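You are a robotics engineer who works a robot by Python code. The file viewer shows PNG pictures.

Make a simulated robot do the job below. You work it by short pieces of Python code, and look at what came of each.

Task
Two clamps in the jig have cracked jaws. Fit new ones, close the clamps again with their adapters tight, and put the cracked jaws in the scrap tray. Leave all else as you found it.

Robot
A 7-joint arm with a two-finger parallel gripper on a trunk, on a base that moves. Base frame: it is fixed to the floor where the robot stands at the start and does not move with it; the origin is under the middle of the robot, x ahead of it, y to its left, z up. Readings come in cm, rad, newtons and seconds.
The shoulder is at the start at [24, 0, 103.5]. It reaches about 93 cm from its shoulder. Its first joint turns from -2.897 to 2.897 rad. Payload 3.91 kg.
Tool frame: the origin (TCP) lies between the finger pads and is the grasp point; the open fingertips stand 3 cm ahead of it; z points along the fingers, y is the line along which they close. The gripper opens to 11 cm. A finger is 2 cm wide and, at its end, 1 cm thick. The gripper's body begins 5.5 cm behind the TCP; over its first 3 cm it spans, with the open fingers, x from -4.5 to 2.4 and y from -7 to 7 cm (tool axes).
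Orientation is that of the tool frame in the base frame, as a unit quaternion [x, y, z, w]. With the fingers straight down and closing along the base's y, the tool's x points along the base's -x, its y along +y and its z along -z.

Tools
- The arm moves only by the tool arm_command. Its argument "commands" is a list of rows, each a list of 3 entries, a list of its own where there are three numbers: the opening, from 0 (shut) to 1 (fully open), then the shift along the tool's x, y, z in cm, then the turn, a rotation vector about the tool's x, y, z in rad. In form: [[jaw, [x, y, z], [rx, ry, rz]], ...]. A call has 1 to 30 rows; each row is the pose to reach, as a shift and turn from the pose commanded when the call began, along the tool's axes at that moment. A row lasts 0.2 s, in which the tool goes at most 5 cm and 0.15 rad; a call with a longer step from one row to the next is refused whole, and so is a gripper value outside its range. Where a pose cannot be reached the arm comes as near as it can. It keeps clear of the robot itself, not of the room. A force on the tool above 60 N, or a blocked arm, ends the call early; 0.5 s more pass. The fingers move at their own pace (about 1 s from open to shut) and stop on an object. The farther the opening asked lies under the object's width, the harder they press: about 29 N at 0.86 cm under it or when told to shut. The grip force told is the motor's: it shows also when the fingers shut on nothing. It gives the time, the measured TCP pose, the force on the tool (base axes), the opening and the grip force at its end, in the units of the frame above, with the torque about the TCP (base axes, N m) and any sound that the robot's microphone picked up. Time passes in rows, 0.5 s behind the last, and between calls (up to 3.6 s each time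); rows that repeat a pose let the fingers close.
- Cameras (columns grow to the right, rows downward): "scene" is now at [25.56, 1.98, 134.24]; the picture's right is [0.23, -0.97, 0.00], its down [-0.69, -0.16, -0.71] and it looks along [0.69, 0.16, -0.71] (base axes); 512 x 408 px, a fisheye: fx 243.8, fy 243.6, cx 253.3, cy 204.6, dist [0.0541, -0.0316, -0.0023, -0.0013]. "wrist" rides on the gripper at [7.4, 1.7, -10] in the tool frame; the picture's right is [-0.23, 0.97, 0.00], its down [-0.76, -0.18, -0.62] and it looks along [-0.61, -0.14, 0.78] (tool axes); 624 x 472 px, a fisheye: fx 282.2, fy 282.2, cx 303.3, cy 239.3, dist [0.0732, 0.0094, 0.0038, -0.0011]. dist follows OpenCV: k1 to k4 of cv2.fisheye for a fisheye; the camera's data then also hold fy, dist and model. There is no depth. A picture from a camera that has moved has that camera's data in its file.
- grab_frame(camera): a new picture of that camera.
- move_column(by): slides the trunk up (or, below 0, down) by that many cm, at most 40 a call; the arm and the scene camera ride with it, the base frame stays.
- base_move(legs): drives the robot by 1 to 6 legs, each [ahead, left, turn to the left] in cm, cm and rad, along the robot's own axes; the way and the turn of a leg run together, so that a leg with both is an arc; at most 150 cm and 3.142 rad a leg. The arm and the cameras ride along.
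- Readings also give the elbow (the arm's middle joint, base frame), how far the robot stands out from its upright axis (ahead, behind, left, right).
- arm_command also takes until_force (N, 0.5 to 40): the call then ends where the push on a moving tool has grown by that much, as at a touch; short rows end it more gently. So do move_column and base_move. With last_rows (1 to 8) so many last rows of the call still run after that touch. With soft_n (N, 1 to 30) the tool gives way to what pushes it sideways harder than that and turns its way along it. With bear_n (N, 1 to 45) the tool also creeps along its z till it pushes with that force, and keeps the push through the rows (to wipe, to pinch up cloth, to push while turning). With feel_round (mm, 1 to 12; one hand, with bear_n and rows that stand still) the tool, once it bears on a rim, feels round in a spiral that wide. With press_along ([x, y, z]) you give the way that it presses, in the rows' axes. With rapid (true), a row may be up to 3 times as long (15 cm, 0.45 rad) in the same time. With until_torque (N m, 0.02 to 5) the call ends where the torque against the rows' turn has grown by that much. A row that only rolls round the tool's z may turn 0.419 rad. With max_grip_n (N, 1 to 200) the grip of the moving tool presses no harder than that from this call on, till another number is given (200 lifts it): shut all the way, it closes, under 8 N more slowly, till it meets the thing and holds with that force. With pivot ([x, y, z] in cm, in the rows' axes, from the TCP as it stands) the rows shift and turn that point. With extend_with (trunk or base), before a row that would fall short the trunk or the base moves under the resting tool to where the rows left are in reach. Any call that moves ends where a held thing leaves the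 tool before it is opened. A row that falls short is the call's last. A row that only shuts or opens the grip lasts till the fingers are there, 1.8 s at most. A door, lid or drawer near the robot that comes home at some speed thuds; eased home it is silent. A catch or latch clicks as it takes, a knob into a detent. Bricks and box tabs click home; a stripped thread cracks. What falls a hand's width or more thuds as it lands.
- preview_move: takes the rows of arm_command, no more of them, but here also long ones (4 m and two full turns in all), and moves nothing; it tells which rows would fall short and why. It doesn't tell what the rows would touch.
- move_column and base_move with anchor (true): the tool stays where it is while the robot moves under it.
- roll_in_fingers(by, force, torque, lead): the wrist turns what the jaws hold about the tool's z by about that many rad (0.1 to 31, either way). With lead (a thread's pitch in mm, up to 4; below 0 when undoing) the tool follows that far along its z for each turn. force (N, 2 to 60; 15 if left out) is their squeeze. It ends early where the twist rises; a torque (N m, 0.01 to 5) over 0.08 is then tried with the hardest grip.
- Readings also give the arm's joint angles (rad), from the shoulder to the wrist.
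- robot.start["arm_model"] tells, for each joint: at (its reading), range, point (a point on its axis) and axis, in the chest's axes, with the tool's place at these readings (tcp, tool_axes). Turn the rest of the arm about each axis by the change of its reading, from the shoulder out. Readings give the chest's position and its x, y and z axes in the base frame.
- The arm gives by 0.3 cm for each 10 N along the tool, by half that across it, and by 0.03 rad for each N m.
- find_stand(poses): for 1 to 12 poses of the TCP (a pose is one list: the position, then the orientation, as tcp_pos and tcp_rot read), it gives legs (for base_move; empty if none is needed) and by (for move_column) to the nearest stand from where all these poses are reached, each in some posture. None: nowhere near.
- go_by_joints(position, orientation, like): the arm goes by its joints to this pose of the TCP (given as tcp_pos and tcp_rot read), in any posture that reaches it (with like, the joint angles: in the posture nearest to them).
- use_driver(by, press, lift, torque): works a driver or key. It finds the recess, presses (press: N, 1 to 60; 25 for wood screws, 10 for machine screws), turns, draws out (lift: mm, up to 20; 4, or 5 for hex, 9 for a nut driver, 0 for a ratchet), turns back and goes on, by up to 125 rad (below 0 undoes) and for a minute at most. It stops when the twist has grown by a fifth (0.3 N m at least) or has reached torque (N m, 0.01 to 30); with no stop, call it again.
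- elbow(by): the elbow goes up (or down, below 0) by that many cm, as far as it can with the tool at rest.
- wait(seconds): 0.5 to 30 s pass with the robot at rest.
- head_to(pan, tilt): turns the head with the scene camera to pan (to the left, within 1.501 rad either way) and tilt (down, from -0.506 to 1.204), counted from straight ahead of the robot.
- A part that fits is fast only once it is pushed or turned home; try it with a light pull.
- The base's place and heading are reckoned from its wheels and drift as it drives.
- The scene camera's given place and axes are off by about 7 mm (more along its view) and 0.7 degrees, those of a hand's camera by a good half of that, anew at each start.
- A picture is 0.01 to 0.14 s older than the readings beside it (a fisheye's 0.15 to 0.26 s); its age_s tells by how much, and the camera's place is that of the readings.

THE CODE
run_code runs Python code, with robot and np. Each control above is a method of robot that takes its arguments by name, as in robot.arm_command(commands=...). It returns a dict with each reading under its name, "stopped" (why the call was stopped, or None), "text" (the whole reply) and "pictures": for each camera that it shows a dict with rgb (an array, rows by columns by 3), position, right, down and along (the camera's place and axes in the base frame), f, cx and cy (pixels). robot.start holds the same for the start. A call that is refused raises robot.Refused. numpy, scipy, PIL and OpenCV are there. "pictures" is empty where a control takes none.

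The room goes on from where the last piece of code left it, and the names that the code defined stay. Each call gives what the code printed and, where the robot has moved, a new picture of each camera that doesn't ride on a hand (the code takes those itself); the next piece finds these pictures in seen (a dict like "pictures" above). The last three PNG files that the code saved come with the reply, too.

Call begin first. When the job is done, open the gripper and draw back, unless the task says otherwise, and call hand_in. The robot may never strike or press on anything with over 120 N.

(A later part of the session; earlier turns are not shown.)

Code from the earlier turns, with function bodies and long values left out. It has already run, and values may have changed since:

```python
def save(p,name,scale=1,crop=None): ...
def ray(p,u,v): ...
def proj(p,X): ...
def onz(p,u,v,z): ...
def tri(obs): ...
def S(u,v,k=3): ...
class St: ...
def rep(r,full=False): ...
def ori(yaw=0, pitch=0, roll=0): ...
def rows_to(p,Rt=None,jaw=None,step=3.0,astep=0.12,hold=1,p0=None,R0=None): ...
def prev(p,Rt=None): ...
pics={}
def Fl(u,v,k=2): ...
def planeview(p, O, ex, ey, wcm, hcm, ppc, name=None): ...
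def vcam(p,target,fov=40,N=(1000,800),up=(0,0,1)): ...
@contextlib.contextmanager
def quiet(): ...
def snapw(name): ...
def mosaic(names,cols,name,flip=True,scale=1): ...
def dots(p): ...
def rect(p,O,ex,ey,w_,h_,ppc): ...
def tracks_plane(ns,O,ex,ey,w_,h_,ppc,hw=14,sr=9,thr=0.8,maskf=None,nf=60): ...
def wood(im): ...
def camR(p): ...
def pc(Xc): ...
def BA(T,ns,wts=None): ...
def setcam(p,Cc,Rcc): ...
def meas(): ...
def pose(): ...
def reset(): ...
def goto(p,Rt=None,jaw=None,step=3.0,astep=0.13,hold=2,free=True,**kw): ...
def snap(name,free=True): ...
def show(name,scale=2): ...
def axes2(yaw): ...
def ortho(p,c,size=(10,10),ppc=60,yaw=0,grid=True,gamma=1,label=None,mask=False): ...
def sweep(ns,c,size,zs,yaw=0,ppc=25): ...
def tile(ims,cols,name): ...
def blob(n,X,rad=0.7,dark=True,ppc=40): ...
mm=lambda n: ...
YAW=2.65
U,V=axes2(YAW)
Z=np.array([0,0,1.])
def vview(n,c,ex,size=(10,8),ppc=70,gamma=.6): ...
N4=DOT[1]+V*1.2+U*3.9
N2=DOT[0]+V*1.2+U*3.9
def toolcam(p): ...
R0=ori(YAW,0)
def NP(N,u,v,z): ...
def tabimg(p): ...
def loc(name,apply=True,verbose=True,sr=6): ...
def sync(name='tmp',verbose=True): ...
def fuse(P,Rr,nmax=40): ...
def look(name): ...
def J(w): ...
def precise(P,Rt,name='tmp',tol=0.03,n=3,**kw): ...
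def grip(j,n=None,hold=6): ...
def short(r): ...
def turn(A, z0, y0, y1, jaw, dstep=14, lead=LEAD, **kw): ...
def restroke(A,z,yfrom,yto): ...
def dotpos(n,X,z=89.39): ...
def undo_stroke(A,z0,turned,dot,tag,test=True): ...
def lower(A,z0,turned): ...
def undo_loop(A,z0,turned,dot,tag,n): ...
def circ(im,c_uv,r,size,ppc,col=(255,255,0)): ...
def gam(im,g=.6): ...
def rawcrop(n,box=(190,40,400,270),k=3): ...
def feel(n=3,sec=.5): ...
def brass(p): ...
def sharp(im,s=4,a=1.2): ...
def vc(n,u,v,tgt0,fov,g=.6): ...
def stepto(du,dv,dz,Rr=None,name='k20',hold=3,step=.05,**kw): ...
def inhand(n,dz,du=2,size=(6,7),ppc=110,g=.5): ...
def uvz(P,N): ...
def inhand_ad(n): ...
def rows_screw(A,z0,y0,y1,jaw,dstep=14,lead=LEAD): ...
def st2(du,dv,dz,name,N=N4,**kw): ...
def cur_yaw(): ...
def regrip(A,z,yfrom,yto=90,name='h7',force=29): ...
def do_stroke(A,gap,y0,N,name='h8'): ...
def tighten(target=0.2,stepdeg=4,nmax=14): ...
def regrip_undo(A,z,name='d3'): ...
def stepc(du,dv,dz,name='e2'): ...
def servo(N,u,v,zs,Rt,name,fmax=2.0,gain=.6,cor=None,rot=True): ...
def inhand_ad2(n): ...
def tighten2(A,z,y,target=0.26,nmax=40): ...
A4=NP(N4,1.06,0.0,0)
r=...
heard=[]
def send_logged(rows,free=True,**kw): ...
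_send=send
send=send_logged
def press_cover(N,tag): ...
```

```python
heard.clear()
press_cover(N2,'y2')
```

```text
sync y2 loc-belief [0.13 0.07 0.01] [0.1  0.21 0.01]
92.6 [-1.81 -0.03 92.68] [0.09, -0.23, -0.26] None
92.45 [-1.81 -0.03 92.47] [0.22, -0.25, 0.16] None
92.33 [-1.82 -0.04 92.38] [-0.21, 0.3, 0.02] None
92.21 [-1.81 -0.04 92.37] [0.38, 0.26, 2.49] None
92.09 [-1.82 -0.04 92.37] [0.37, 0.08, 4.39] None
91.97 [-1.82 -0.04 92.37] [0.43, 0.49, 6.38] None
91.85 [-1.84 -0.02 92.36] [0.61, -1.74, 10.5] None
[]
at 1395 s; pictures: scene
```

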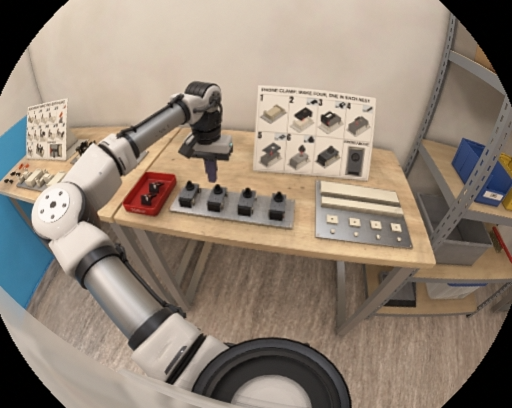

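```python
heard.clear()
with quiet():
    goto(NP(N4,1,13.5,101),R0,jaw=1,hold=6)
sync('z4')
with quiet(): r=goto([60,30,110],ori(0,0),hold=3)
rep(r);rep(robot.wait(seconds=2));print(heard)
snap('z5');show('z5')
save(ortho('z4',NP(N4,0,13.5,89.39),(38,14),45,YAW,gamma=.6,grid=False),'m1.png')
```

```text
sync z4 loc-belief [0.06 0.05 0.07] [ 0.16  0.19 -0.04]
t 1398.6 p [ 59.54  30.02 109.96] rot(deg vs down) [-0.2 -0.5  0.1] F [-0.5, 0.0, -0.1] T [0.04, 0.0, -0.02] w 10.94 gf 0.1 stop None
    ['mean force: [-0.64, -0.01, 0.12]', "joints allow a turn about the tool's z of: [3.142, -0.175]"]
t 1400.6 p [ 59.58  30.01 109.93] rot(deg vs down) [-0.2 -0.5  0.1] F [0.2, -1.0, -0.4] T [0.0, 0.04, 0.05] w 10.94 gf 0.0 stop None
    ['mean force: [-0.02, 0.04, 0.03]']
[]
at 1401 s; pictures: scene, z5.png, m1.png
```

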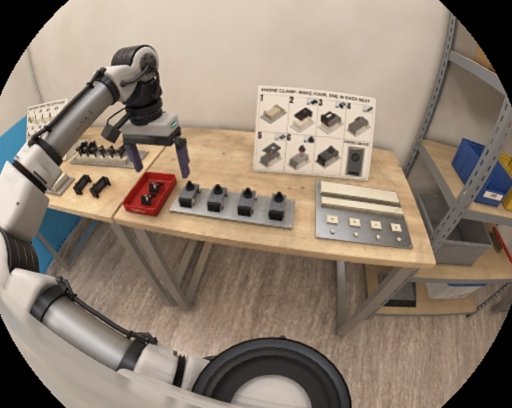

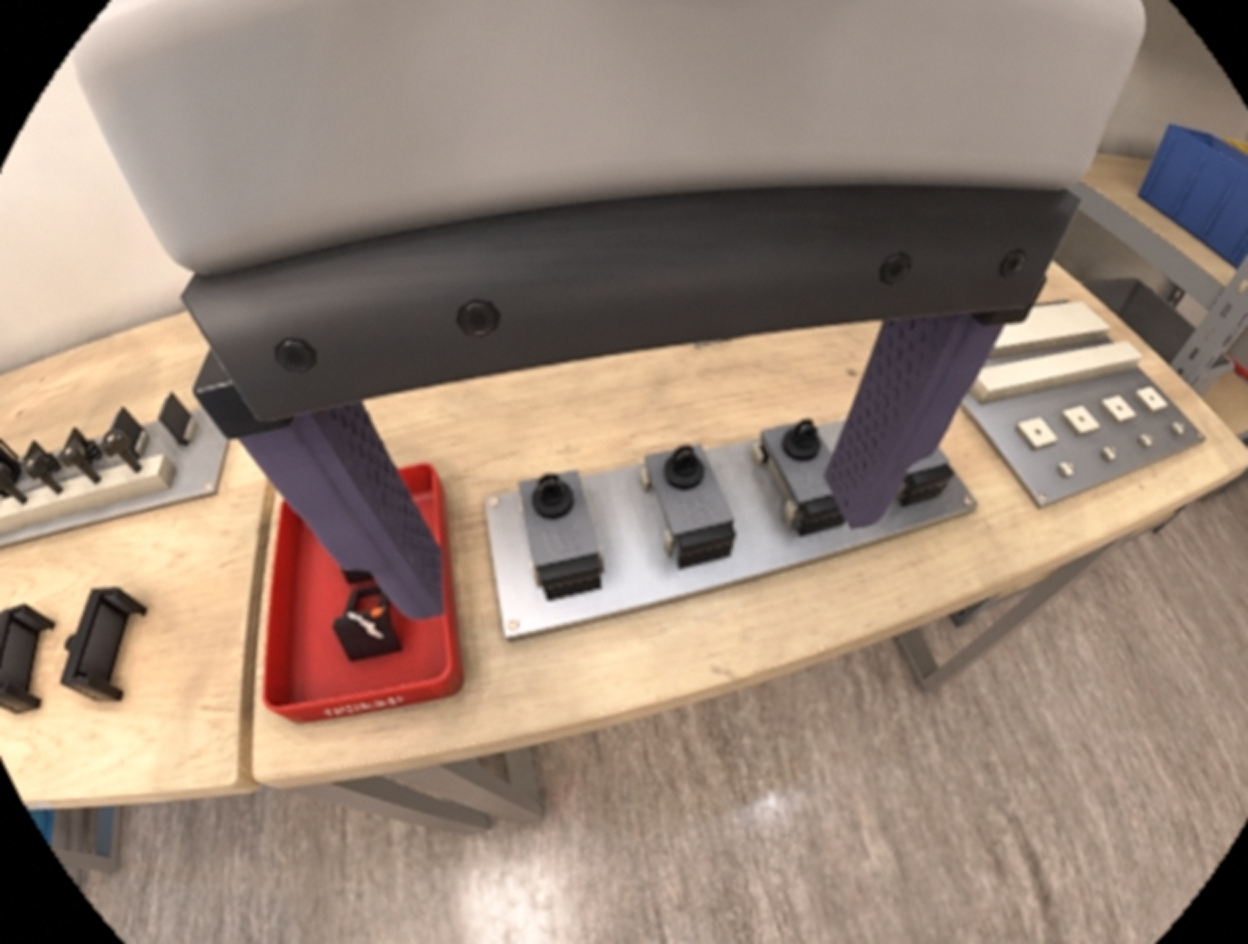

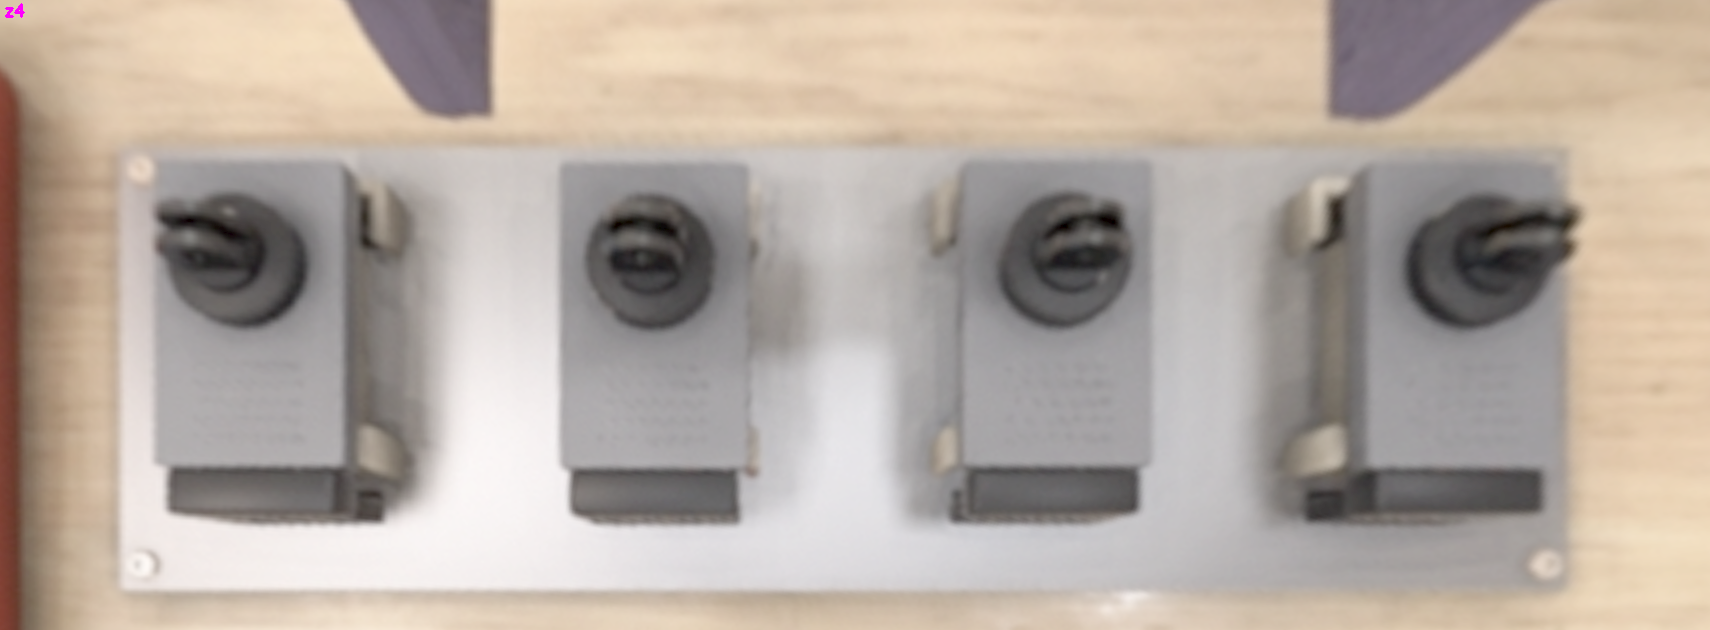

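Request:
hand_in()

```text
Handed in.
```

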